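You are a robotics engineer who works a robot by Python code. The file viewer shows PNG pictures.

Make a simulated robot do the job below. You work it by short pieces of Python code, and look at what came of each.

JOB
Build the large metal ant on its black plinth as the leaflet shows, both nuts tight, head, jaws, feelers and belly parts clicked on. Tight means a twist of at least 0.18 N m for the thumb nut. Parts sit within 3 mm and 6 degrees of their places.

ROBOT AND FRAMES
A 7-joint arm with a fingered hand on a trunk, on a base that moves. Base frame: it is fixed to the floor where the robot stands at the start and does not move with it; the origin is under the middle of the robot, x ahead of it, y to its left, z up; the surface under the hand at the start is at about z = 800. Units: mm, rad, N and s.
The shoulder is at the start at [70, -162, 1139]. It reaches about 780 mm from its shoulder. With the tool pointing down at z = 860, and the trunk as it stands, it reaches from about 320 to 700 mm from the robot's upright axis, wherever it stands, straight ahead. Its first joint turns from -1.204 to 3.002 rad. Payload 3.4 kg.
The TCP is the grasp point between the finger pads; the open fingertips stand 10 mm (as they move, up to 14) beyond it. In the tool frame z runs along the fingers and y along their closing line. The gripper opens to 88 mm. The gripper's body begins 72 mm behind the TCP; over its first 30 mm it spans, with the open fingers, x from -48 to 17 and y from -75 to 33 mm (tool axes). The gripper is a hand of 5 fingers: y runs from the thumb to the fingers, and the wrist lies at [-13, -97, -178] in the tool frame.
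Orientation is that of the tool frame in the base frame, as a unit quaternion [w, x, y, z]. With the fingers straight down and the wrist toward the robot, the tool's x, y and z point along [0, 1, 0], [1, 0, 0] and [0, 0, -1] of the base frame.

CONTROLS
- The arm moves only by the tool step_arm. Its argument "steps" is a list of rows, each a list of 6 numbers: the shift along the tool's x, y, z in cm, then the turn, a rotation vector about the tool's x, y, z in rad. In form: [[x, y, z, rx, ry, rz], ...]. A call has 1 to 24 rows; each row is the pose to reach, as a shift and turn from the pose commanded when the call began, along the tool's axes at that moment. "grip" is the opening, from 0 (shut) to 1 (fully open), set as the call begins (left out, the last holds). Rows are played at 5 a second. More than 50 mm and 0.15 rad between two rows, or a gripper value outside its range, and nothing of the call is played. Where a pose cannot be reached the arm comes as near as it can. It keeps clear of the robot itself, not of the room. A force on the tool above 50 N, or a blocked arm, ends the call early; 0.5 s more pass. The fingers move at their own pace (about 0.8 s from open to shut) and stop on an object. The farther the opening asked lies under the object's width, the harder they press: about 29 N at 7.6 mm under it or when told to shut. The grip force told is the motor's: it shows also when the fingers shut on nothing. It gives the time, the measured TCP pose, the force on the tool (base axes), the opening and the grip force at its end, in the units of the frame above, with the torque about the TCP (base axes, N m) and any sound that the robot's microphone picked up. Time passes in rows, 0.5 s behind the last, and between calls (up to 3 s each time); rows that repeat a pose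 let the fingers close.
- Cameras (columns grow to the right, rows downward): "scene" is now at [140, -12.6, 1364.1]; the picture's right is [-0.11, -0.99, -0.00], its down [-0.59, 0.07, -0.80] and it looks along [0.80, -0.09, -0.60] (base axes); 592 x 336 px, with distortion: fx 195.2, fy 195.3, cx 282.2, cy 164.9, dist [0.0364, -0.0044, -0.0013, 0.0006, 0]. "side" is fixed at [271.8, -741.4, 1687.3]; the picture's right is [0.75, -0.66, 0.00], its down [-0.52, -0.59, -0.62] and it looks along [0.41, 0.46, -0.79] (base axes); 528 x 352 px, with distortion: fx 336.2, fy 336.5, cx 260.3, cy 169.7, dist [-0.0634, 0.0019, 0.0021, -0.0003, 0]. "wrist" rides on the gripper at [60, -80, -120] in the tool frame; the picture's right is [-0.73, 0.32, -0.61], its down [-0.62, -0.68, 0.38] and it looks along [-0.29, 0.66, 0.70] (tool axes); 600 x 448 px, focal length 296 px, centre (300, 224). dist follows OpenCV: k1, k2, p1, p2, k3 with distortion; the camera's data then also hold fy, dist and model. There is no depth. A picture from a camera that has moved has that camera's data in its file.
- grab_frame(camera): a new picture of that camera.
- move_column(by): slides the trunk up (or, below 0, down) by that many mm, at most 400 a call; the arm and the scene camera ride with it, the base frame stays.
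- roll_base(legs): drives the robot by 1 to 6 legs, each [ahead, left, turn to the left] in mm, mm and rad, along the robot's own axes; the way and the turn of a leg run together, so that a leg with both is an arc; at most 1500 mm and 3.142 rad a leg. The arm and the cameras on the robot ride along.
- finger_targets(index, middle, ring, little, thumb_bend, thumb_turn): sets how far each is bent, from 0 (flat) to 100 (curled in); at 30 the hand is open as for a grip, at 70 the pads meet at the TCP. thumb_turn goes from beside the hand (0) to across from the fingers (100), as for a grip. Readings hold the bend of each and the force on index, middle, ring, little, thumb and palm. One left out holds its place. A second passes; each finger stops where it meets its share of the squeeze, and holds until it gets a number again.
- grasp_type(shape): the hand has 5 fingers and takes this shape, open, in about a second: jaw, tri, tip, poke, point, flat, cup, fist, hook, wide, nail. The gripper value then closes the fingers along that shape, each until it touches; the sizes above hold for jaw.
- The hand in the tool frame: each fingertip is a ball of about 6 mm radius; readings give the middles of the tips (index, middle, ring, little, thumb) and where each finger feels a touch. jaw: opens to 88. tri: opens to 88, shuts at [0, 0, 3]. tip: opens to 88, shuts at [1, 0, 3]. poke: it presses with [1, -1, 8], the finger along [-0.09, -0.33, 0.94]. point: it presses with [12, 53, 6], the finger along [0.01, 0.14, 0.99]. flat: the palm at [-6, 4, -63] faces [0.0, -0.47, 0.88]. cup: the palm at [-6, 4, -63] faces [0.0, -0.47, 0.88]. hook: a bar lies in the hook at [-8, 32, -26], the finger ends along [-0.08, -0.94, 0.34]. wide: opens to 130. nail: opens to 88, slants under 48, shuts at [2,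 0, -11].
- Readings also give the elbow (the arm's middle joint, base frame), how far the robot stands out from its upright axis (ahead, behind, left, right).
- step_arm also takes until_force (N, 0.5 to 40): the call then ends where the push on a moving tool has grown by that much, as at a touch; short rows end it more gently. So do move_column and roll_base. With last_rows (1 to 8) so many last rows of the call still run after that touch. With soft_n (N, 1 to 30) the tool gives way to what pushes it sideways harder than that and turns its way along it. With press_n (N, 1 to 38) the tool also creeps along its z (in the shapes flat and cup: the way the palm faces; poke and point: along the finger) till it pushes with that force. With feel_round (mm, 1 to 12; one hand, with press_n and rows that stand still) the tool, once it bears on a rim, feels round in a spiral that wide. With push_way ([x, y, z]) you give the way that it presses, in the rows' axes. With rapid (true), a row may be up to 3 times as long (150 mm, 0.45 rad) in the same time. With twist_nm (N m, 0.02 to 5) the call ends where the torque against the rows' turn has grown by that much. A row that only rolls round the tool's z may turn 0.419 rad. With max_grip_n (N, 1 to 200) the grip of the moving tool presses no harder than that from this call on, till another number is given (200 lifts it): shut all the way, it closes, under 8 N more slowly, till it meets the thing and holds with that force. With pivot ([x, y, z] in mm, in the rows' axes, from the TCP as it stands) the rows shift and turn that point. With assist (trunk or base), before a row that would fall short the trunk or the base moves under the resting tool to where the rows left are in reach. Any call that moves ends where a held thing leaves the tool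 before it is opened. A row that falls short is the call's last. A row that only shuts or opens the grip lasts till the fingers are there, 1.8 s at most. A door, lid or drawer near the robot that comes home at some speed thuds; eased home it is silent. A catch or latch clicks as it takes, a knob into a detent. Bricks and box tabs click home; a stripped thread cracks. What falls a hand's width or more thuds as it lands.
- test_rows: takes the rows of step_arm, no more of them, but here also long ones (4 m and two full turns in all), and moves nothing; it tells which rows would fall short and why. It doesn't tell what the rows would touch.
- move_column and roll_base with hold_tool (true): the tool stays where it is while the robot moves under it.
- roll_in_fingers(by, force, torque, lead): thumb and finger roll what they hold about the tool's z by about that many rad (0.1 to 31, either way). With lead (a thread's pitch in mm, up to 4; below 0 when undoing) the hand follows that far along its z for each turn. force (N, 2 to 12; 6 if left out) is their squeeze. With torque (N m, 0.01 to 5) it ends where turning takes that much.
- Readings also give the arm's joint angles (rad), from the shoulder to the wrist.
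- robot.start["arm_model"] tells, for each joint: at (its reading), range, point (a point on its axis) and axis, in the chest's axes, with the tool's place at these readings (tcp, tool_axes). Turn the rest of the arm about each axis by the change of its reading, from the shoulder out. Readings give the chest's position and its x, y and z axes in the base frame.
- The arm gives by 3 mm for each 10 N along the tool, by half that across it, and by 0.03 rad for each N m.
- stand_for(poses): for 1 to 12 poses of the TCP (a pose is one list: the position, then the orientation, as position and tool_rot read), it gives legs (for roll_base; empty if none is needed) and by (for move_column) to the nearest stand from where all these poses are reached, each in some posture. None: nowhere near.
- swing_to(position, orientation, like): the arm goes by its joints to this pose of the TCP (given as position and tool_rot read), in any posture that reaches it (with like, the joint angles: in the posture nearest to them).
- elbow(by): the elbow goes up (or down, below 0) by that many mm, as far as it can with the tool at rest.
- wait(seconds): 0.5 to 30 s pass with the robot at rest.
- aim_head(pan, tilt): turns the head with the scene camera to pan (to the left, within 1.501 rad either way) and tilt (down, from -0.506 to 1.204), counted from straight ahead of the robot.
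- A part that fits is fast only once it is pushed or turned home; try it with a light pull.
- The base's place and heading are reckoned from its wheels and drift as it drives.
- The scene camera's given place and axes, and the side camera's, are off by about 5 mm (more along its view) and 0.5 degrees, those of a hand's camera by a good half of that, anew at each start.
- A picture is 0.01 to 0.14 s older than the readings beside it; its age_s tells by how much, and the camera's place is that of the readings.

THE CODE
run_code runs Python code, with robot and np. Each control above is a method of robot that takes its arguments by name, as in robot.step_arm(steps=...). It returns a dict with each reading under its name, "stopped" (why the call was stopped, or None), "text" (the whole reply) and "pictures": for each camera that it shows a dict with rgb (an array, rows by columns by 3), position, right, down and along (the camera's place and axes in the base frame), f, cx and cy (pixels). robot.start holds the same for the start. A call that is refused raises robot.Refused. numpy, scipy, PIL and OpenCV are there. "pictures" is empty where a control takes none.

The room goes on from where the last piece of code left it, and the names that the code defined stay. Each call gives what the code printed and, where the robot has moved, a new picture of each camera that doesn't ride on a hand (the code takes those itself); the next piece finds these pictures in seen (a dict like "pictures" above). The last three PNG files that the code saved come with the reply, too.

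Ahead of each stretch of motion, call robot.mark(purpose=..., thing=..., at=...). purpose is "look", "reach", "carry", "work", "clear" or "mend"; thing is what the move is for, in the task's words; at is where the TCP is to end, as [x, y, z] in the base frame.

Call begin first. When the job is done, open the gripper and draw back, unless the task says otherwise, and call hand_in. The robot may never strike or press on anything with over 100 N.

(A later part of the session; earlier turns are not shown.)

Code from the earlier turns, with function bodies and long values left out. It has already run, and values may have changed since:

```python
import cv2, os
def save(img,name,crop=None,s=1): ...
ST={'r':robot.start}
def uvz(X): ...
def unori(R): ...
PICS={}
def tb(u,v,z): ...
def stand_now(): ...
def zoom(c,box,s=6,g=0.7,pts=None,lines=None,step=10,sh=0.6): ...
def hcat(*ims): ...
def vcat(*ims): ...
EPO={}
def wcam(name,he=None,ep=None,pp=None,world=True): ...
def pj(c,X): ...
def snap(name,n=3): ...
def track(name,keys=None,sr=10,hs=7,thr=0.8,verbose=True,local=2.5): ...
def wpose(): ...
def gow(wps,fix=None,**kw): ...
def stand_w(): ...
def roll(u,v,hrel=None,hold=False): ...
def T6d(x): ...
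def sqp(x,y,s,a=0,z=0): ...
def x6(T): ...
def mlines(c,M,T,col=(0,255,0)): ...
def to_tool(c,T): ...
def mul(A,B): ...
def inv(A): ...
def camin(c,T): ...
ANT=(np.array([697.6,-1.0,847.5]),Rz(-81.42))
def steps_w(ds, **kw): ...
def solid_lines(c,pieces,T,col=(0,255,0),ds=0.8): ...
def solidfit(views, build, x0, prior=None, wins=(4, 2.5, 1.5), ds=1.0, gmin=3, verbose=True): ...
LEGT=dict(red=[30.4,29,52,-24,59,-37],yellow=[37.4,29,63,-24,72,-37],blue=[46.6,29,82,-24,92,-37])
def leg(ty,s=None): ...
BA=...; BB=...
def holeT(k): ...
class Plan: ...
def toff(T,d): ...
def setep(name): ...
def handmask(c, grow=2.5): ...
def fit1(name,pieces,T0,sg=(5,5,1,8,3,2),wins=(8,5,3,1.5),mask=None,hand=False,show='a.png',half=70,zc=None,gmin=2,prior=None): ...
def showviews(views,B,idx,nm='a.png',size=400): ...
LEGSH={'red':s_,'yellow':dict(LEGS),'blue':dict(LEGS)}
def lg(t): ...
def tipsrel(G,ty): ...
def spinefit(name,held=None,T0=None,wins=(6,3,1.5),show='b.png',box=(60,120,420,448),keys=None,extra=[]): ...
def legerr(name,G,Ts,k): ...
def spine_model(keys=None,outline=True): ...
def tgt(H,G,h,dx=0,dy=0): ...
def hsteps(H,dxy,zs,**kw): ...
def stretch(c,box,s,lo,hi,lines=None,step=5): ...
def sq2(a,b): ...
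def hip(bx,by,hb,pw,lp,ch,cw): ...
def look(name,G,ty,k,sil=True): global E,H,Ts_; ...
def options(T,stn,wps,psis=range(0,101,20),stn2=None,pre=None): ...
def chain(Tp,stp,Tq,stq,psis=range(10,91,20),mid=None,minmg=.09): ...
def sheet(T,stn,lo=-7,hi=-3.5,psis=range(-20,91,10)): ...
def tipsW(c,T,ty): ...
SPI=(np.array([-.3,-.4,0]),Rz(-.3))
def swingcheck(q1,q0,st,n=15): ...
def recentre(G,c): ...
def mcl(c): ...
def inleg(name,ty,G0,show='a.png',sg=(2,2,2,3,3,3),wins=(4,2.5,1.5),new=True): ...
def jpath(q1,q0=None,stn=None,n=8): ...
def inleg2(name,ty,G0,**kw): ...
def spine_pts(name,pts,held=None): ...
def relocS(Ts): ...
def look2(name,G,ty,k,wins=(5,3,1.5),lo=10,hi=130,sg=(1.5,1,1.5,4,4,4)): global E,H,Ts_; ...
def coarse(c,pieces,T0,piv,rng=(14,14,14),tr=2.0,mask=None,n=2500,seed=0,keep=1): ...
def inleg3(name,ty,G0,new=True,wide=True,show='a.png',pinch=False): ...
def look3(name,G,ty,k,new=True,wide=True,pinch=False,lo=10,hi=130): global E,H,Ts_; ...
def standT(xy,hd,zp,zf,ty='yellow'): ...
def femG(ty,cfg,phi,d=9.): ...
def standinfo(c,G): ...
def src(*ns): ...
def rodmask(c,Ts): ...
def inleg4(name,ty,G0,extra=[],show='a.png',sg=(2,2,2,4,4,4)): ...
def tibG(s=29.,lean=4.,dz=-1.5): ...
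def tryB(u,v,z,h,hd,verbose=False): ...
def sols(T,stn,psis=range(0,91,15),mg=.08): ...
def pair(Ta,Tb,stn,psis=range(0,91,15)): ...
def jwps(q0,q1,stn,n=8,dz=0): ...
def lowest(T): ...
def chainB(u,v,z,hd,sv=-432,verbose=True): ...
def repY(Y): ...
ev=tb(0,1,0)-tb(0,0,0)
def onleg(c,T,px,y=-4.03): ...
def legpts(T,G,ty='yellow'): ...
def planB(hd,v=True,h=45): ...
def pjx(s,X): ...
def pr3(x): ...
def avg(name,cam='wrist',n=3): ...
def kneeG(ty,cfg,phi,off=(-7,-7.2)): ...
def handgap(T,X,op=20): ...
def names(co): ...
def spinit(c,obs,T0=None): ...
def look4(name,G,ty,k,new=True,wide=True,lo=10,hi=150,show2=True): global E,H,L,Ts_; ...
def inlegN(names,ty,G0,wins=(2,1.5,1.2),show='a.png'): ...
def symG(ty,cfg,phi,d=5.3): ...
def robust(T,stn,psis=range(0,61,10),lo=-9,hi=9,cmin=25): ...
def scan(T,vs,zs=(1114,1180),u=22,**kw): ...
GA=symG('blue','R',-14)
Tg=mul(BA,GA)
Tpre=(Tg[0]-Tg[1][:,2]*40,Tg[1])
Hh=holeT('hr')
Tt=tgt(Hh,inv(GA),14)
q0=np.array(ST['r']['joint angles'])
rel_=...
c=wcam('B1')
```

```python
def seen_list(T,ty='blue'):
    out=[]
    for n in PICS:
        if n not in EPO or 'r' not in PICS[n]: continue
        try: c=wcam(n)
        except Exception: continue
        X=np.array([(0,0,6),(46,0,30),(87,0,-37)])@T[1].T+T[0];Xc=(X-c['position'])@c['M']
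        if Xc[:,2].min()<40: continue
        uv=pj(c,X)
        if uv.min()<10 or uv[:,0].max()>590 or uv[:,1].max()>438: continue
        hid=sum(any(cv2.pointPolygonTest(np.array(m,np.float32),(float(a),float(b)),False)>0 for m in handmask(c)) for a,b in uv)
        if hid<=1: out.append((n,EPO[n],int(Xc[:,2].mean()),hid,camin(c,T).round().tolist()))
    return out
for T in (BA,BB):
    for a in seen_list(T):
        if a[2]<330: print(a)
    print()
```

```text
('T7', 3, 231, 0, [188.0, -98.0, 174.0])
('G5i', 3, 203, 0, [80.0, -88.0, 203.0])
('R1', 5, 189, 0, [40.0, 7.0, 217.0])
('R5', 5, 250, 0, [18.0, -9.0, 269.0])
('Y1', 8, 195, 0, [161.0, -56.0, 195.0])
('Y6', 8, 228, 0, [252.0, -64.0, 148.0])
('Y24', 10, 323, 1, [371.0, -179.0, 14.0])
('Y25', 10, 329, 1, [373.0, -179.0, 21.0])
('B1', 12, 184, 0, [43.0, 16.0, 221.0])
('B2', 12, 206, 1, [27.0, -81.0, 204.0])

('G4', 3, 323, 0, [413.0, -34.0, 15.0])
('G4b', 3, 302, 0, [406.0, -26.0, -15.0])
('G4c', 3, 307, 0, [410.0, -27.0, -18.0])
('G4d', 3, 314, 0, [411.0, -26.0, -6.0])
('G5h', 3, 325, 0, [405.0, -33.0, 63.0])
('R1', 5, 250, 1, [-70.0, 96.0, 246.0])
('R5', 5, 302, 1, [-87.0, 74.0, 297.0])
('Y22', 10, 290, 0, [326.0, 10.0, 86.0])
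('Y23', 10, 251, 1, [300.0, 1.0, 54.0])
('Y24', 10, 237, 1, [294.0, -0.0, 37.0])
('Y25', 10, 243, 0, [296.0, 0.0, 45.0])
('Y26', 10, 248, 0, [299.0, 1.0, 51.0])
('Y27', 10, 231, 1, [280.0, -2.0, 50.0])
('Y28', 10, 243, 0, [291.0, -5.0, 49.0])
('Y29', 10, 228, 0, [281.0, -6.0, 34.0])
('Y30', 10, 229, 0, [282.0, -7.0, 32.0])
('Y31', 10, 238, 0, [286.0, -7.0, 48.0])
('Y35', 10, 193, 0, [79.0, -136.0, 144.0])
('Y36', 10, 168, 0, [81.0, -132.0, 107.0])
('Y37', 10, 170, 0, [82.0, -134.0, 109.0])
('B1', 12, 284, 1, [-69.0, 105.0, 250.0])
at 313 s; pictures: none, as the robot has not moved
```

```python
FS=['x0','z0','wf0','wf1','wt0','wt1','wt2']
def bluefit(items,wins=(3,2,1.5,1.2)):
    views=[(wcam(n),handmask(wcam(n))) for T,ns in items for n,s_ in ns];own=[i for i,(T,ns) in enumerate(items) for n in ns];ni=len(items);nv=len(views);nf=len(FS)
    base=dict(LEGSH['yellow'])
    def shp(x): s=dict(base);s.update(dict(zip(FS,x[6*ni+6:6*ni+6+nf])));return s
    def build(x):
        P_=leg(x[6*ni:6*ni+6],shp(x));sh=x[6*ni+6+nf:].reshape(-1,3);Ts=[T6d(x[6*i:6*i+6]) for i in range(ni)];return [(P_,(Ts[o][0]+d_,Ts[o][1])) for o,d_ in zip(own,sh)]
    x0=np.r_[np.ravel([x6(T) for T,ns in items]),LEGT['blue'],[base[k] for k in FS],np.zeros(3*nv)]
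    sg=np.r_[np.ravel([[3,3,2,3,3,.5]]*ni),[2,1.5,4,4,3,1.5],[.3,1,1,1,1,1,1],np.ravel([[s_,s_,.7] for T,ns in items for n,s_ in ns])]
    def pr(x):
        o=[]
        for i in range(ni):
            T=T6d(x[6*i:6*i+6]);o+=[((T[0]+T[1]@[-2.8,0,-11])[2]-814.3)/.5,((T[0]+T[1]@[x[6*ni+4],0,x[6*ni+5]])[2]-815.8)/.7,x[6*i+5]/.5]
        return np.r_[(x-x0)/sg,o]
    x=solidfit(views,build,x0,pr,wins=wins,gmin=2,verbose=False);Ts=[T6d(x[6*i:6*i+6]) for i in range(ni)]
    for T in Ts: print(x6(T),'knee',uvz(T[0]+T[1]@[x[6*ni],0,x[6*ni+1]]).round(1))
    print(x[6*ni:6*ni+6].round(1),{k:round(float(shp(x)[k]),1) for k in FS},'\nshifts',x[6*ni+6+nf:].reshape(-1,3).round(1).tolist())
    return Ts,list(x[6*ni:6*ni+6]),shp(x),views,build(x)
BB0=fit1('Y36',lg('blue'),(BB[0]+ev*5,BB[1]),sg=(5,5,1,2,1,1),wins=(8,5,3,1.5),show=None);print(BB0[0]-BB[0])
Ts,lt,sh,views,Bd=bluefit([(BA,[('B2',.3),('B1',1),('T7',2),('G5i',2),('R1',2),('Y1',2),('Y6',2)]),(BB0,[('Y36',.3),('Y35',1),('Y22',1.5),('Y28',1.5)])])
showviews(views,Bd,[0,1,2,3,5,6,7,8,9],size=330)
```

```text
solidfit n [202] median 0.36 
  x [ 522.24 -409.01  824.96 -111.89  -17.91    4.41] 
  sd [0.42 0.16 0.36 0.31 0.21 0.44]
[1.91 5.08 0.04]
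[ 637.14 -336.08  825.67  -95.43  -16.4     0.09] knee [ 691.7 -247.   867.4]
[ 521.96 -408.2   825.46 -109.59  -16.33    2.72] knee [ 581.8 -338.8  867.1]
[ 45.6  30.1  80.8 -25.7  88.5 -36. ] {'x0': 5.9, 'z0': 4.6, 'wf0': 10.9, 'wf1': 14.1, 'wt0': 12.2, 'wt1': 7.2, 'wt2': 4.9} 
shifts [[-0.0, 0.1, -0.1], [0.2, -0.9, 0.1], [0.2, 0.0, -0.0], [0.5, 0.7, -0.0], [-0.3, 0.2, -0.2], [-0.2, 0.1, 0.8], [0.8, -1.1, 0.1], [0.1, 0.0, -0.3], [-1.1, -0.7, 0.1], [-0.5, 0.4, -0.0], [0.7, 0.8, -0.0]]
at 313 s; pictures: none, as the robot has not moved
```

```python
LEGT['blue']=lt;LEGSH['blue']=sh;BA,BB_10=Ts
ims=[]
for i in (0,1,2,3,5,6,7,8,9):
    c_=views[i][0];P_,T_=Bd[i];uv=pj(c_,np.vstack([p_['V'] for p_ in P_])@T_[1].T+T_[0]);m0=(uv.min(0)+uv.max(0))/2;hf=np.ptp(uv,axis=0).max()/2+8
    im=zoom(c_,(m0[0]-hf,m0[1]-hf,m0[0]+hf,m0[1]+hf),200/hf,step=500,lines=solid_lines(c_,P_,T_));ims.append(cv2.resize(im,(400,400)))
save(vcat(hcat(*ims[:3]),hcat(*ims[3:6]),hcat(*ims[6:])),'a.png')
```

```text
at 313 s; pictures: a.png
```

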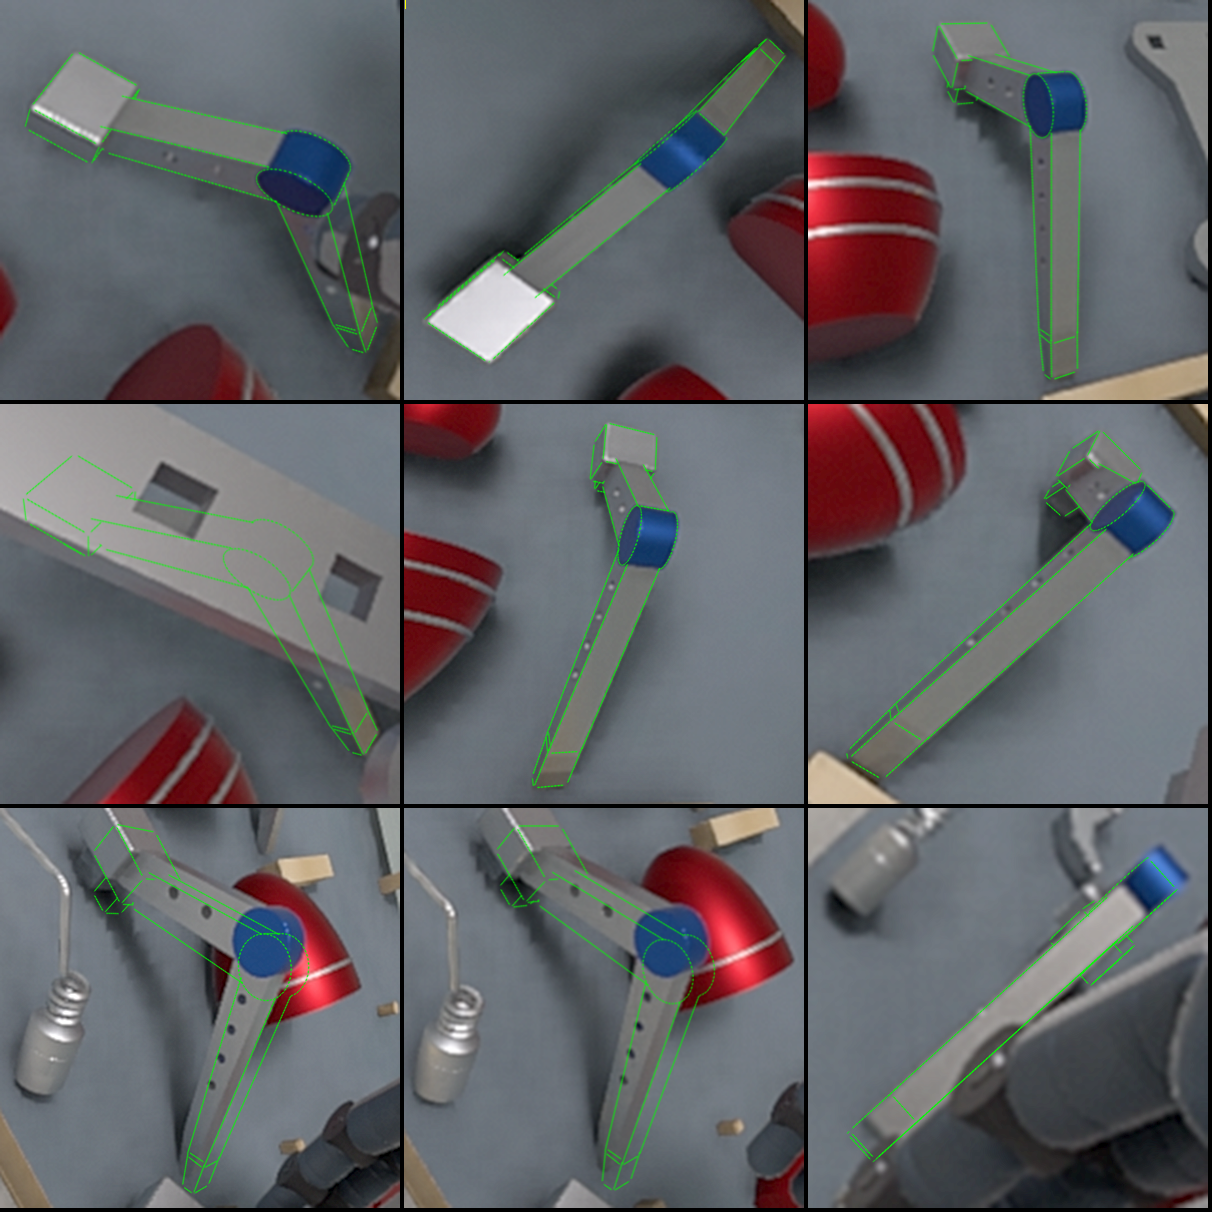

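```python
c=wcam('Y36');B0=T6d([522,-408,825.6,-110,-16.4,0]);B0=coarse(c,lg('blue'),B0,B0[0],rng=(1,1,3),tr=[9,9,1],mask=handmask(c))
B0=fit1('Y36',lg('blue'),B0,sg=(3,3,1,2,1,1),wins=(3,2,1.5),show=None)
B1_=coarse(wcam('Y22'),lg('blue'),B0,B0[0],rng=(1,1,1),tr=[5,5,1],mask=handmask(wcam('Y22')));print(B1_[0]-B0[0])
Ts,lt,sh,views,Bd=bluefit([(BA,[('B2',.3),('B1',1),('T7',2),('R1',2),('Y1',2),('Y6',2)]),(B0,[('Y36',.3),('Y35',1),('Y37',1.5)])])
LEGT['blue']=lt;LEGSH['blue']=sh;BA,BB_10=Ts
def sheetimg(views,Bd,idx,nm='a.png'):
    ims=[]
    for i in idx:
        c_=views[i][0];P_,T_=Bd[i];uv=pj(c_,np.vstack([p_['V'] for p_ in P_])@T_[1].T+T_[0]);m0=(uv.min(0)+uv.max(0))/2;hf=np.ptp(uv,axis=0).max()/2+8
        im=zoom(c_,(m0[0]-hf,m0[1]-hf,m0[0]+hf,m0[1]+hf),200/hf,step=500,lines=solid_lines(c_,P_,T_));ims.append(cv2.resize(im,(400,400)))
    while len(ims)%3: ims.append(np.zeros_like(ims[0]))
    save(vcat(*[hcat(*ims[i:i+3]) for i in range(0,len(ims),3)]),nm)
sheetimg(views,Bd,range(9))
```

```text
coarse [ 0.7 -0.4  2.7 -3.   6.8  0.8] 2.86 from 1.74
solidfit n [506] median 0.18 
  x [ 519.69 -401.24  826.35 -107.03  -16.41    0.45] 
  sd [0.25 0.08 0.19 0.24 0.11 0.25]
coarse [-0.6  0.   0.4  0.3  1.6 -0.9] 2.98 from 2.91
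[ 0.34  1.56 -0.86]
[ 637.15 -336.05  825.57  -95.39  -16.08    0.03] knee [ 691.7 -247.1  867.2]
[ 519.62 -401.05  826.   -106.61  -16.08    0.17] knee [ 581.3 -332.8  867.7]
[ 45.5  30.2  81.7 -26.3  89.1 -35.7] {'x0': 5.9, 'z0': 4.6, 'wf0': 10.7, 'wf1': 14.3, 'wt0': 12.3, 'wt1': 7.1, 'wt2': 4.6} 
shifts [[-0.0, 0.1, -0.2], [0.1, -0.9, -0.1], [0.2, 0.2, -0.1], [-0.3, 0.2, -0.2], [-0.2, 0.2, 0.7], [0.9, -0.8, -0.1], [0.1, 0.0, 0.2], [-0.6, 0.2, 0.7], [-1.7, -0.7, 0.4]]
at 313 s; pictures: a.png
```

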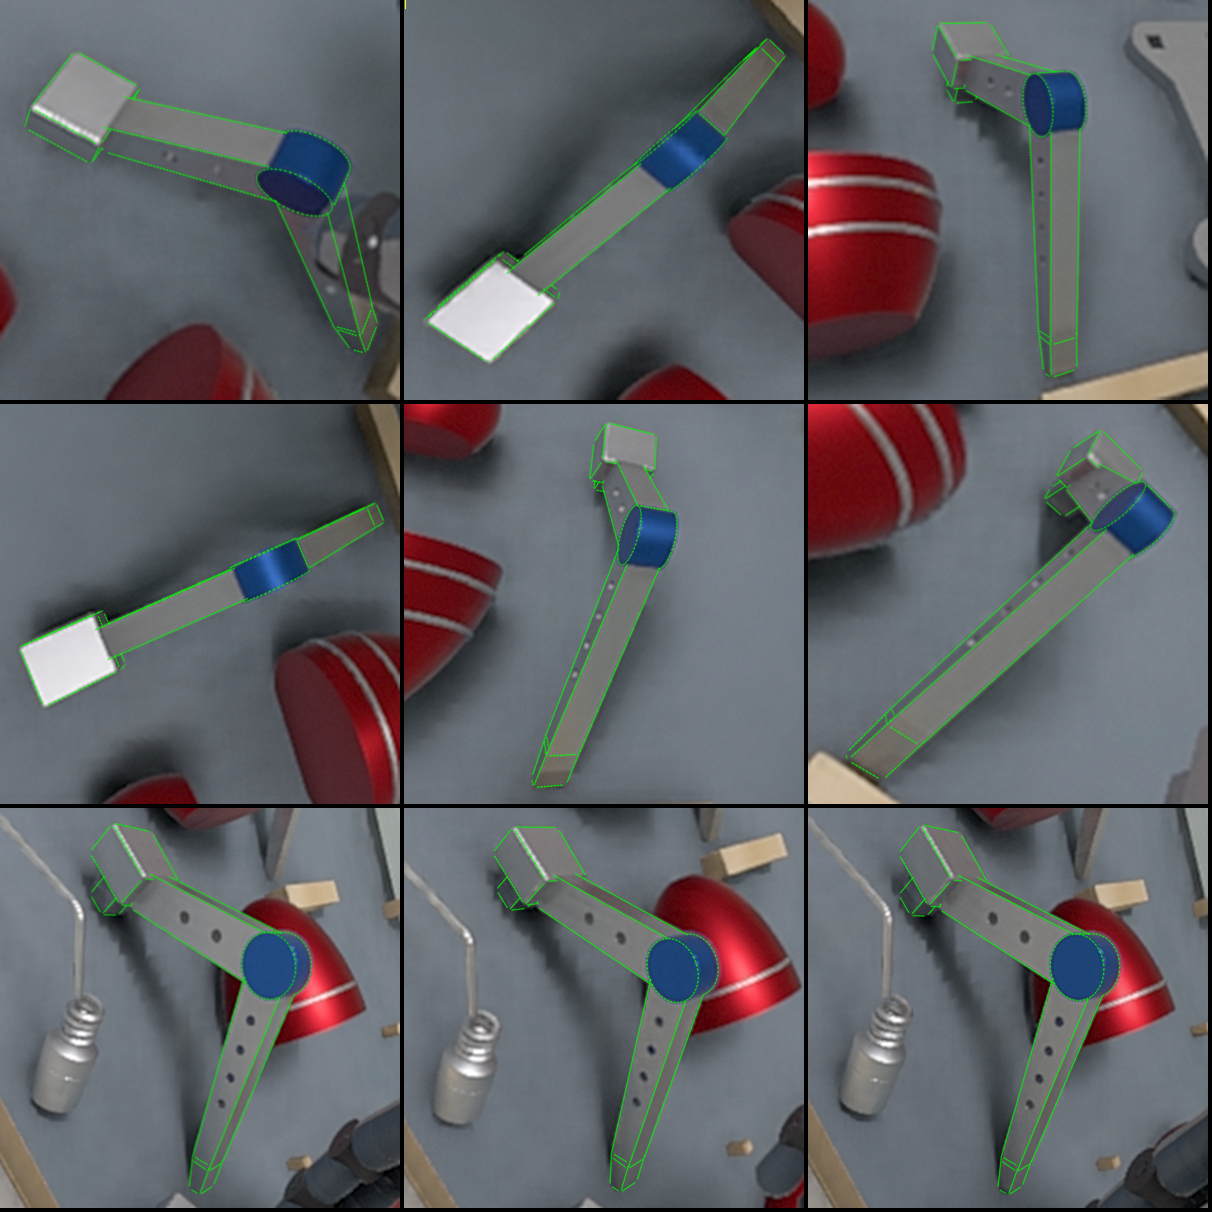

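```python
GA=symG('blue','R',-13,5.6);Tg=mul(BA,GA);print(uvz(Tg[0]),unori(Tg[1]))
r=gow([Tg],v=15,grip=0.27)
c=snap('B3');La=fit1('B3',lg('blue'),BA,sg=(3,3,1.5,2,.5,.5),wins=(4,3,2,1.5),mask=handmask(c,1),gmin=1.5);print(tipsrel(to_tool(c,La),'blue'))
```

```text
[ 691.73 -247.12  864.63] [-5.38  0.03 -3.08]
t 314.8 F [0.2, -0.3, 0.0] T [0.05, 0.01, 0.0] w 23.8 ff 0.0 [0.0, 0.1, 0.1, 0.1, 0.1, 0.0] q [-0.127, 1.941, -0.984, 1.7, -2.642, 0.415, -1.004]
   world [ 632.36 -369.51  864.1 ] [-5.58  0.03 -3.41] err [-1.43  1.76 -0.53] psi 25 clear 170
solidfit n [270] median 0.20 
  x [ 636.11 -334.7   826.22  -95.37  -16.19    0.19] 
  sd [0.21 0.18 0.37 0.34 0.37 0.32]
[[-8.6, 18.7, -5.2], [4.5, 16.8, -8.5], [-2.6, -19.9, -6.2]]
at 315 s; pictures: scene, side, a.png
```

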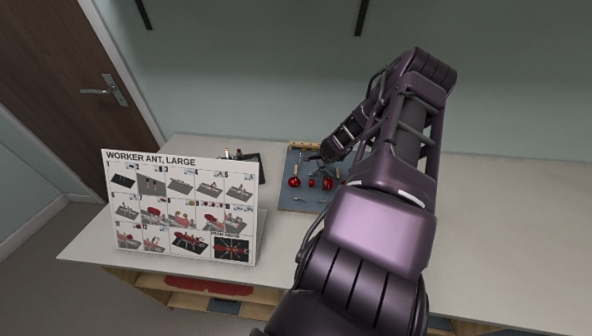

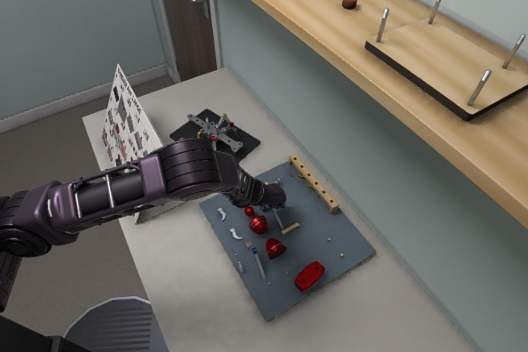

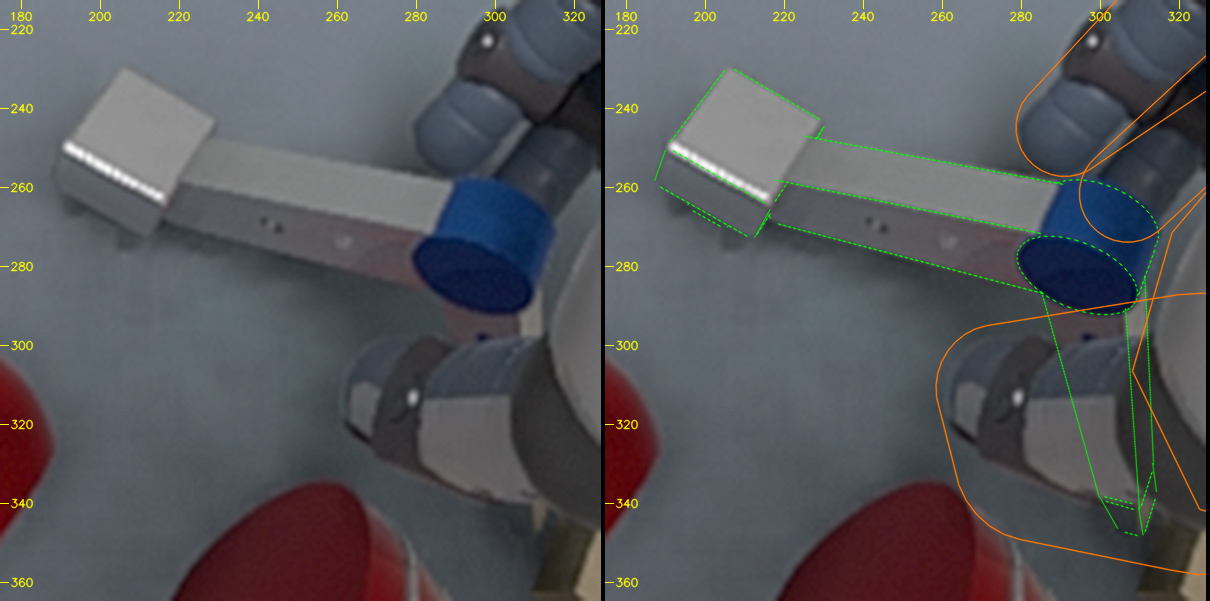

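```python
d=La[1]@np.array([0.7,1.3,0.7])
r=steps_w([d]*5,grip=0,max_grip_n=11);print(r['fingertips'])
c=snap('B4');G=recentre(to_tool(c,La),c);G=inleg3('B4','blue',G,new=False)
```

```text
t 317.0 F [0.5, 0.3, 1.4] T [0.01, 0.01, 0.02] w 5.3 ff 11.1 [5.7, 5.4, 0.1, 0.1, 10.7, 0.0] q [-0.134, 1.944, -0.979, 1.693, -2.632, 0.407, -1.011]
   > mean force: [-0.23, -0.09, 0.33]
   > touch: [[6.0, 5.2, 2.6], [-7.7, 5.7, 3.1], -, -, [-0.9, -5.5, 1.6]]
   moved [ 3.64 -2.04  0.9 ] world [ 635.99 -371.55  865.  ] [-5.58  0.03 -3.41] clear 171
[[6.4, 7.8, 3.6], [-7.8, 8.7, 3.1], [-20.3, -5.9, -52.5], [-30.8, -6.5, -58.2], [-0.7, -8.7, 1.8]]
coarse [ 2.8  1.4  0.6 -1.   1.   0.7] 2.16 from 1.94
solidfit n [308] median 0.17 
  x [  38.68    0.96   35.1   180.43   11.71 -177.92] 
  sd [0.14 0.26 0.42 0.22 0.22 0.23]
[[-7.6, 8.0, -6.2], [6.4, 8.9, -8.6], [-0.1, -8.5, -5.3]]
at 317 s; pictures: scene, side, a.png
```

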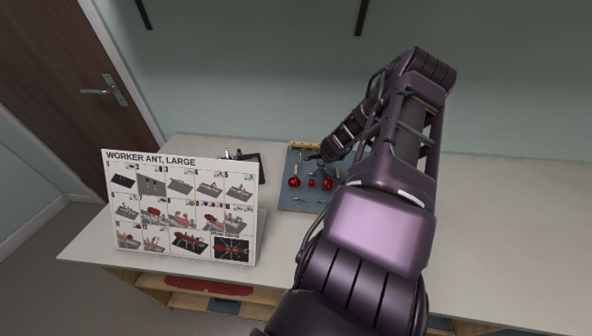

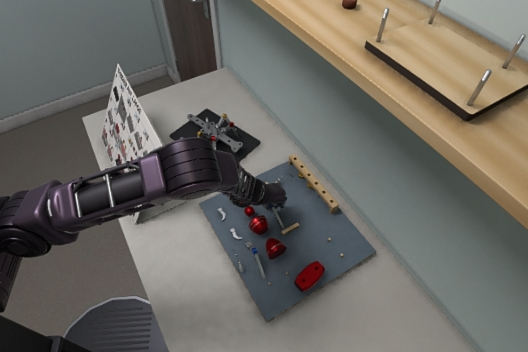

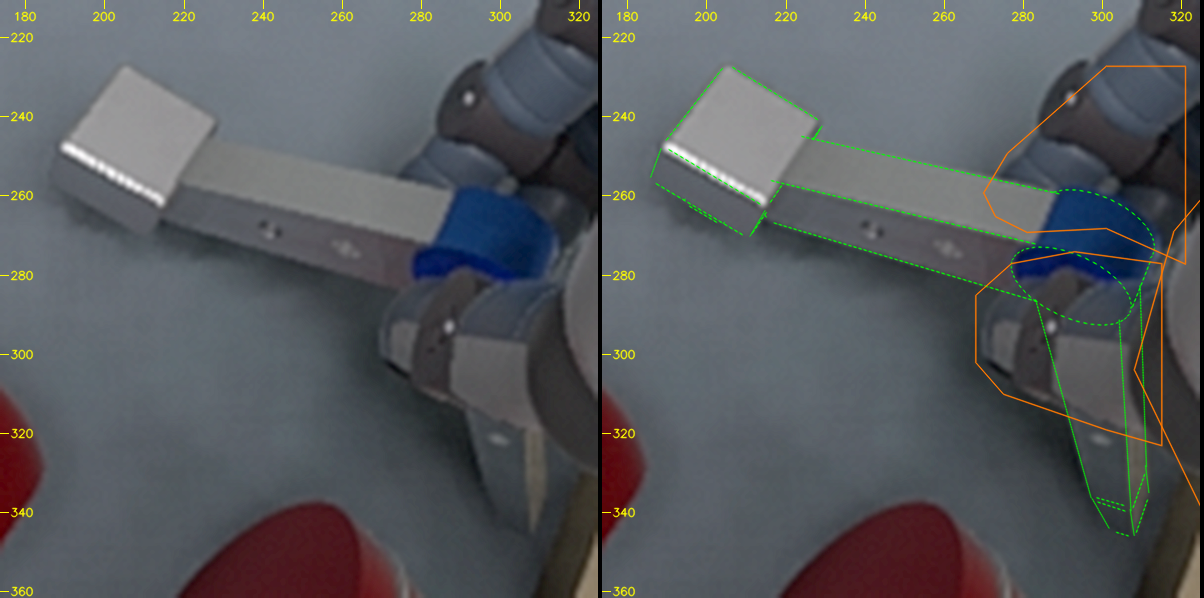

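```python
Tt=tgt(Hh,G,14,0,0);p,R=wpose();sv=305;sw=stand_w()
rel_=Tt[0]+[0,0,74]-tb(22,sv,0)+tb(sw[0],sw[1],0);print(uvz(rel_),unori(Tt[1]))
P=Plan(np.array(ST['r']['joint angles']),stand_now()).go([(p+[0,0,80],R),(rel_,Tt[1])]);ok=P.o[:,0].all();P.stand(sv,u=22).go([Tt])
if ok and P.o[:,0].all() and P.o[:,1].min()>30:
    robot.mark(purpose='carry',thing='blue-knee leg',at=[float(a) for a in Tt[0]])
    r=gow([(p+[0,0,15],R,12),(p+[0,0,80],R),(rel_,Tt[1])],v=35,w=0.13)
    r=roll(22,sv)
    c=snap('B5');G=inleg3('B5','blue',G,new=False);save(zoom(c,(0,0,600,448),1.8,step=50,lines=mlines(c,spine_model(None),mul(ANT,SPI))),'b.png')
```

```text
[ 611.27 -358.34  962.03] [-123.3    -1.99   11.72]
go       ok clr 151 mg 0.24 |q6| 0.30 [-0.13  2.21 -1.    1.75 -1.24  1.05 -0.22] psi 19 clr 189 [ 611. -358.  962.] [-123.   -2.   12.]
stand    ok clr  66 mg 0.35 |q6| 1.05 [-0.13  2.21 -1.    1.75 -1.24  1.05 -0.22] psi 19 clr 72 [613. 167. 962.] [-123.   -2.   12.]
go       ok clr  57 mg 0.36 |q6| 1.00 [-0.26  2.02 -0.91  1.68 -1.36  1.   -0.09] psi 20 clr 57 [613. 167. 888.] [-123.   -2.   12.]
t 321.8 F [0.7, -0.2, 0.0] T [0.02, 0.02, -0.01] w 5.3 ff 10.8 [5.1, 5.8, 0.1, 0.1, 10.1, 0.1] q [-0.059, 2.206, -1.023, 1.78, -1.286, 1.086, -0.201]
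   > touch: [[5.9, 5.1, 1.5], [-6.2, 4.3, 3.1], -, -, [-0.6, -4.4, 1.5]]
   world [ 532.58 -464.45  961.9 ] [-123.17   -2.24   11.57] err [-1.51  1.17 -0.13] psi 22 clear 189
t 325.0 F [0.2, 0.1, -1.5] T [0.02, 0.0, 0.0] w 5.3 ff 11.5 [4.9, 6.3, 0.1, 0.1, 10.2, 0.0] q [-0.061, 2.204, -1.021, 1.778, -1.288, 1.086, -0.202]
   > touch: [[5.9, 5.4, 1.1], [-5.8, 4.9, 0.9], -, -, [-1.1, -5.2, 2.1]]
stand uv [  29.12  287.   1180.  ] hrel 63.182934033983415 elbow [473.0, 90.9, 1340.4]
   world [630.5   26.82 962.  ] [614.56 143.41 962.  ] [-123.4    -2.15   11.59] stand [  27.13  286.24   64.17 1180.  ]
coarse [ 0.4 -1.1 -1.   0.4  0.2  0.5] 2.22 from 2.21
solidfit n [285] median 0.21 
  x [  38.99    0.83   34.49 -180.01   11.63 -177.27] 
  sd [0.13 0.25 0.4  0.22 0.21 0.23]
[[-7.4, 8.1, -6.9], [5.8, 8.4, -8.8], [0.5, -8.3, -6.3]]
at 325 s; pictures: scene, side, a.png, b.png
```

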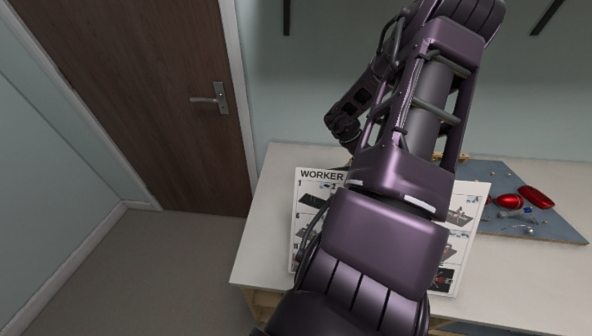

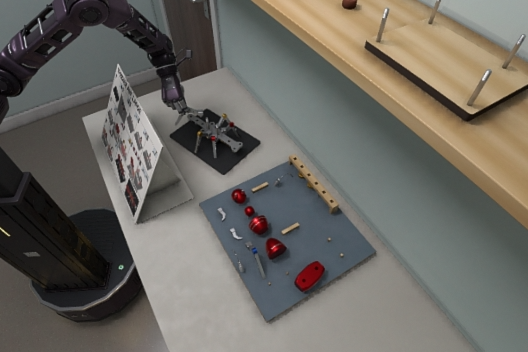

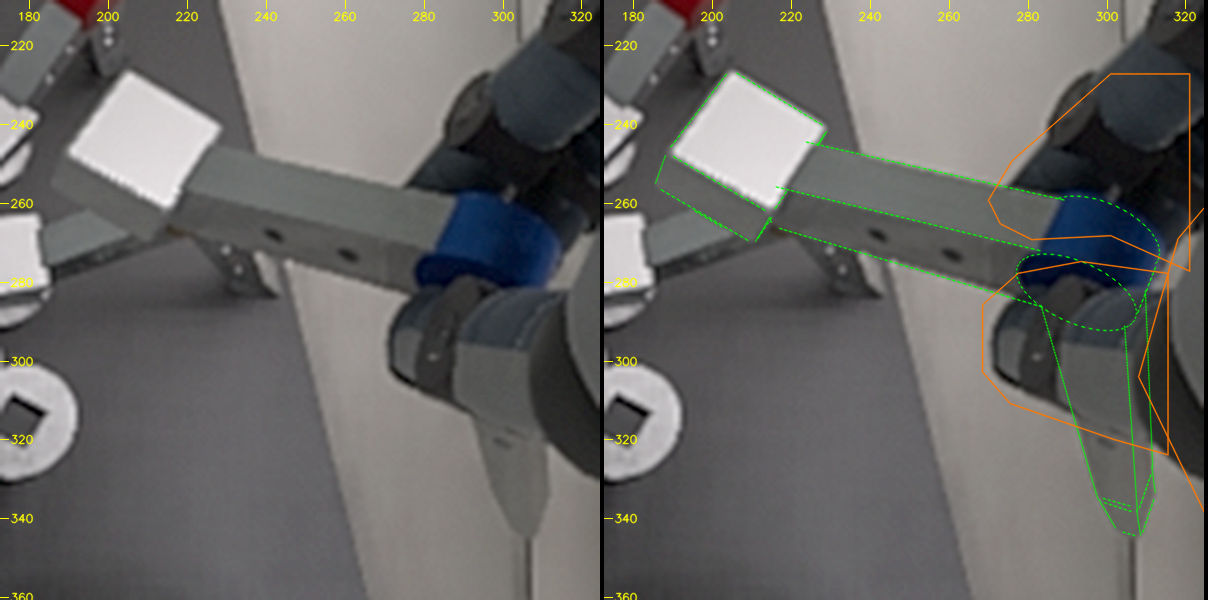

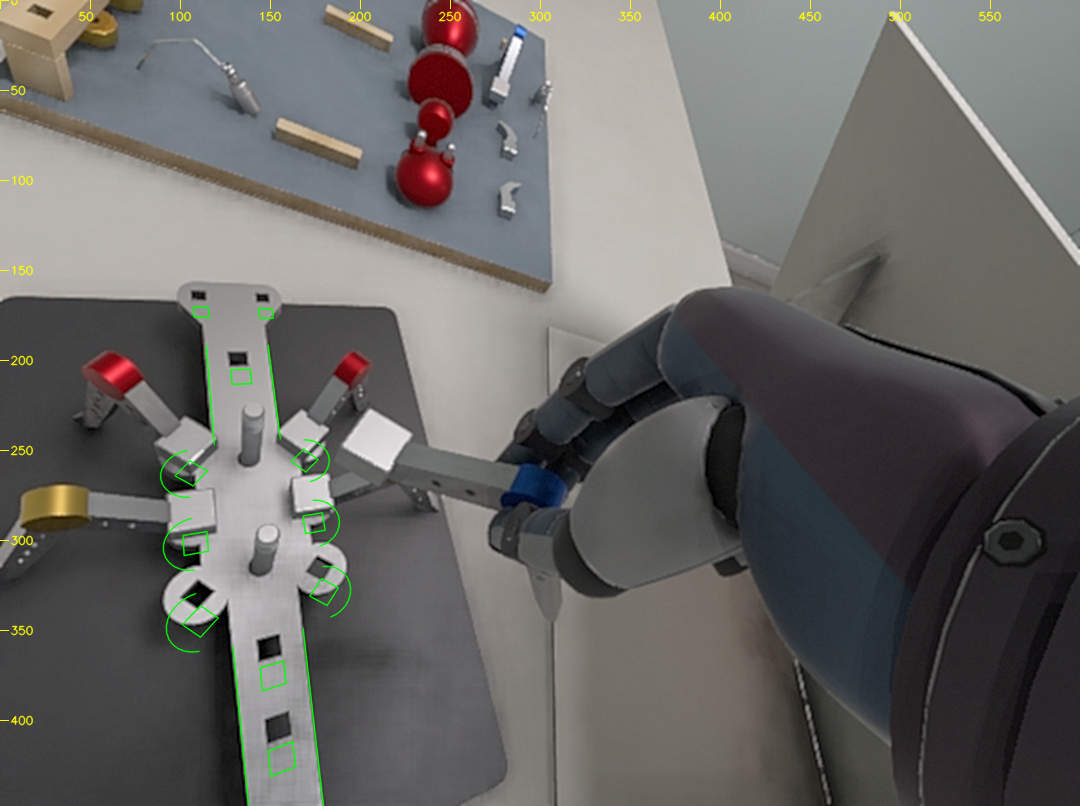

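```python
T0=spinit(c,dict(hr=(178,315.5),hl=(109.5,330),b1=(149,359.5),b2=(154,404),head=(132,199),jl=(110,164),jr=(146,165)))
Ts_=spinefit('B5',(lg('blue'),G),T0,wins=(3,2,1.5),show=None);relocS(Ts_)
Ts_=spinefit('B5',(lg('blue'),G),mul(ANT,SPI),wins=(3,2,1.5),show=None);H,L,E=legerr('B5',G,Ts_,'hr');print(stand_w())
Tt=tgt(H,G,16,0.4,0);P=Plan(np.array(ST['r']['joint angles']),stand_now()).go([(Tt[0]+[0,0,25],Tt[1]),Tt])
if P.o[:,0].all() and P.o[:,1].min()>30:
    r=gow([(Tt[0]+[0,0,30],Tt[1]),Tt],v=25,w=0.08)
    G=look4('B6',G,'blue','hr',wide=False)
```

```text
ptfit [698.84 -10.63 847.16 -81.68   0.    -0.02] rms 0.2329507325785244
edgefit n 583 median 0.21 x [699.08 -10.55 848.4  -81.63   0.51  -0.31] sd [0.04 0.11 0.35 0.03 0.19 0.58]
epoch 13 [ 3.85 19.38] 0.9
edgefit n 586 median 0.21 x [697.16  -0.76 848.4  -81.72   0.51  -0.26] sd [0.04 0.11 0.35 0.03 0.19 0.54]
leg in hole frame [-2.86 13.87 87.34  0.23  0.5   0.78] peg tip [-2.96 14.03 75.64]
[  23.7   296.58   64.08 1180.  ]
go       ok clr  61 mg 0.33 |q6| 1.06 [-0.18  2.   -0.91  1.69 -1.39  1.06 -0.08] psi 25 clr 61 [613. 167. 891.] [-124.   -3.   11.]
t 326.3 F [0.8, -0.9, -1.1] T [-0.04, 0.0, 0.03] w 5.3 ff 11.2 [5.0, 6.2, 0.1, 0.0, 10.3, 0.0] q [-0.182, 2.009, -0.908, 1.703, -1.4, 1.07, -0.07]
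   > touch: [[5.6, 4.3, 1.8], [-6.5, 5.2, 2.1], -, -, [-1.5, -5.3, 2.0]]
   world [634.92  51.21 891.2 ] [-123.56   -2.72   11.06] err [1.62 0.81 0.07] psi 25 clear 61
edgefit n 547 median 0.18 x [698.26  -1.57 847.37 -81.7    0.4   -0.55] sd [0.03 0.07 0.17 0.02 0.09 0.44]
solidfit n [304] median 0.19 
  x [  39.02    0.92   34.42  180.08   11.59 -177.05] 
  sd [0.13 0.25 0.41 0.22 0.21 0.22]
[[-7.4, 8.1, -7.0], [5.8, 8.4, -8.9], [0.5, -8.2, -6.3]]
leg in hole frame [ 0.95 -1.53 17.09  0.09  0.14  0.15] peg tip [ 0.92 -1.5   5.39]
cam [ 13. -76. 177.] [[6.4, 7.8, 3.6], [-6.9, 8.2, 2.8], [-1.3, -8.6, 2.2]]
at 326 s; pictures: scene, side, a.png, b.png
```

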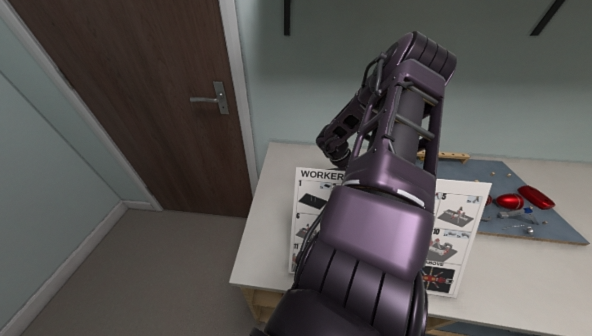

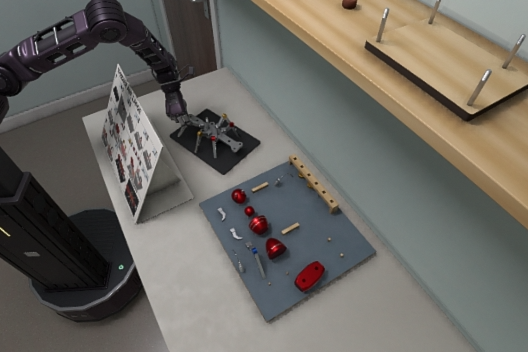

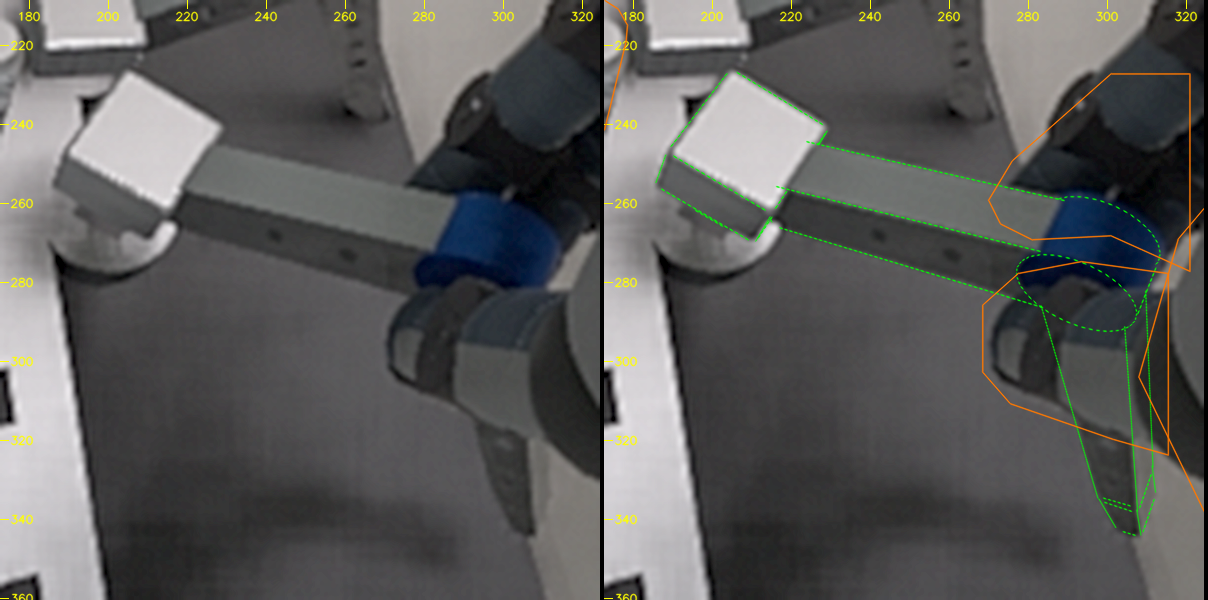

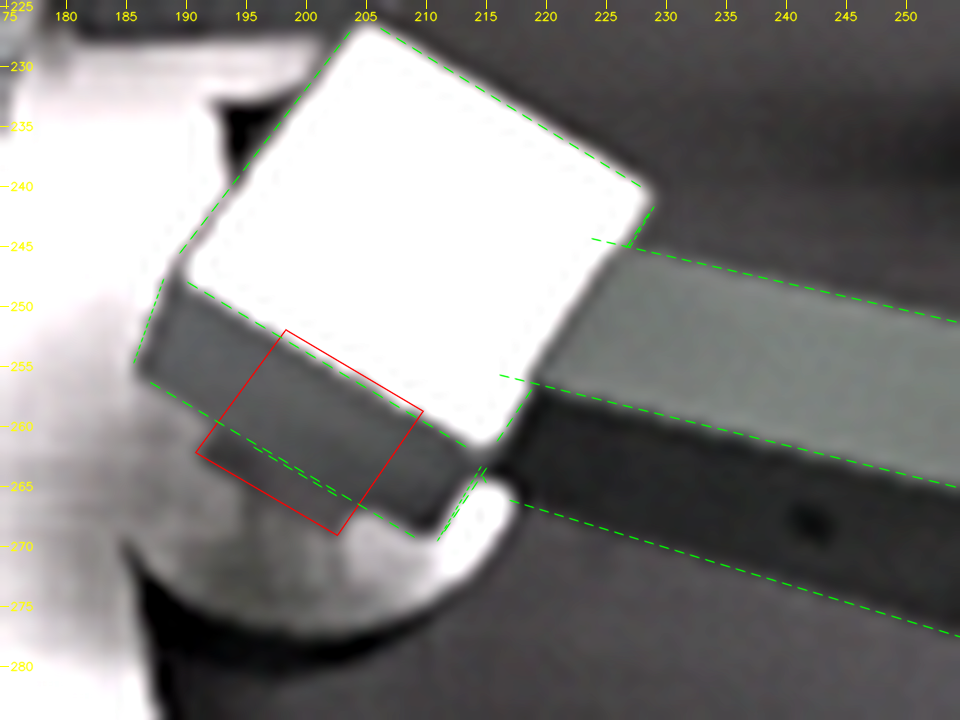

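```python
r=hsteps(H,(-0.7,1.65),[1.5,3,3.8])
c=snap('B7');Ts_=spinefit('B7',(lg('blue'),G),Ts_,wins=(4,2,1.5),show=None);G=inlegN(['B6','B7'],'blue',G);H,L,E=legerr('B7',G,Ts_,'hr')
uv=pj(c,H[0]);save(stretch(c,(uv[0]-25,uv[1]-35,uv[0]+45,uv[1]+25),13,10,190,lines=[(pj(c,sqp(0,0,8.1)@H[1].T+H[0]),(255,0,0))]),'b.png')
```

```text
t 327.1 F [-0.3, 0.2, 0.4] T [0.01, 0.02, -0.02] w 5.3 ff 11.3 [5.0, 6.3, 0.1, 0.0, 10.1, 0.0] q [-0.185, 2.0, -0.913, 1.698, -1.407, 1.061, -0.07]
   > touch: [[6.0, 4.8, 2.3], [-6.3, 4.3, 2.6], -, -, [-1.8, -5.1, 1.8]]
   moved [-0.25 -3.1  -3.6 ] world [634.66  48.11 887.6 ] [-123.57   -2.68   10.95] clear 59
edgefit n 555 median 0.18 x [698.28  -2.43 847.37 -81.75   0.41  -0.53] sd [0.03 0.07 0.16 0.02 0.09 0.42]
solidfit n [299, 298] median 0.19 
  x [  39.03    0.93   34.37 -179.89   11.58 -177.  ] 
  sd [0.1  0.19 0.31 0.16 0.15 0.16]
[[-7.4, 8.2, -7.0], [5.8, 8.5, -8.9], [0.5, -8.2, -6.4]]
leg in hole frame [-0.06  0.52 13.46  0.1   0.03  0.25] peg tip [-0.07  0.57  1.76]
at 327 s; pictures: scene, side, a.png, b.png
```

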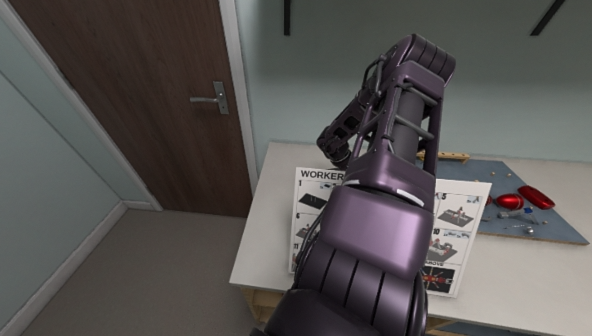

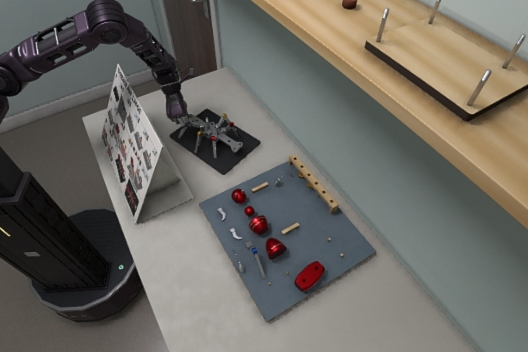

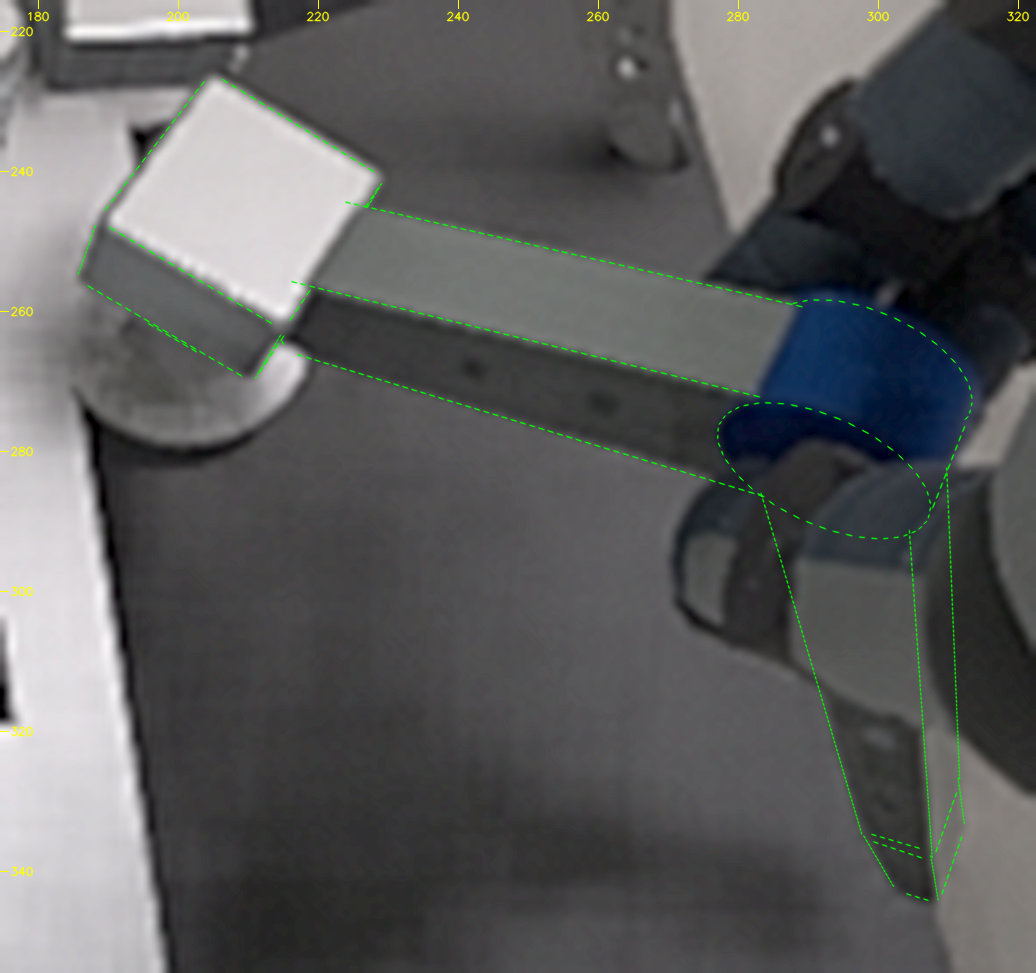

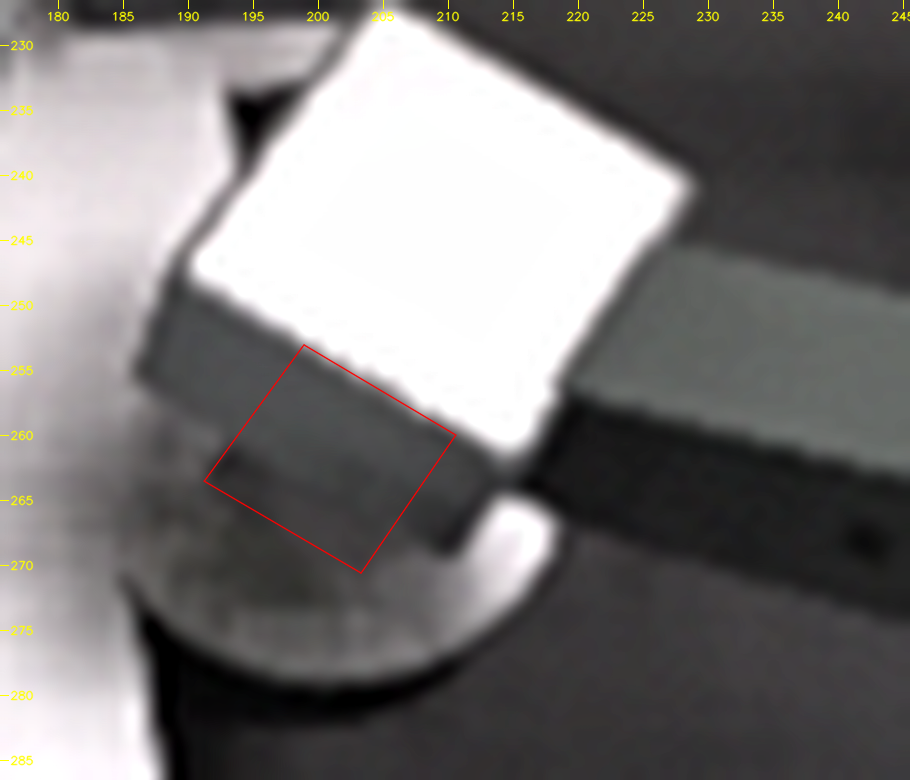

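```python
r=hsteps(H,(0.25,-0.35),[1.0,2.4,4,5.5])
c=snap('B8');Ts_=spinefit('B8',(lg('blue'),G),Ts_,wins=(4,2,1.5),show=None);G2=inlegN(['B8'],'blue',G,wins=(4,3,2,1.5));H,L,E=legerr('B8',G2,Ts_,'hr')
```

```text
t 328.2 F [0.1, 0.1, 0.6] T [-0.01, 0.03, 0.0] w 5.3 ff 11.0 [4.9, 6.4, 0.1, 0.1, 10.2, 0.0] q [-0.194, 1.986, -0.904, 1.693, -1.417, 1.063, -0.058]
   > touch: [[5.0, 5.7, 2.1], [-6.9, 4.7, 2.1], -, -, [-1.5, -5.5, 2.8]]
   moved [-1.23  2.08 -4.9 ] world [633.43  50.19 882.7 ] [-123.56   -2.72   11.06] clear 57
edgefit n 562 median 0.17 x [697.57  -1.08 847.65 -81.72   0.39  -0.49] sd [0.03 0.07 0.15 0.02 0.09 0.39]
solidfit n [309] median 0.23 
  x [  39.02    0.95   34.4  -179.83   11.62 -177.02] 
  sd [0.12 0.25 0.4  0.21 0.2  0.22]
[[-7.4, 8.2, -7.0], [5.8, 8.5, -9.0], [0.5, -8.2, -6.4]]
leg in hole frame [0.66 0.18 8.36 0.02 0.05 0.19] peg tip [ 0.65  0.22 -3.34]
at 328 s; pictures: scene, side, a.png
```

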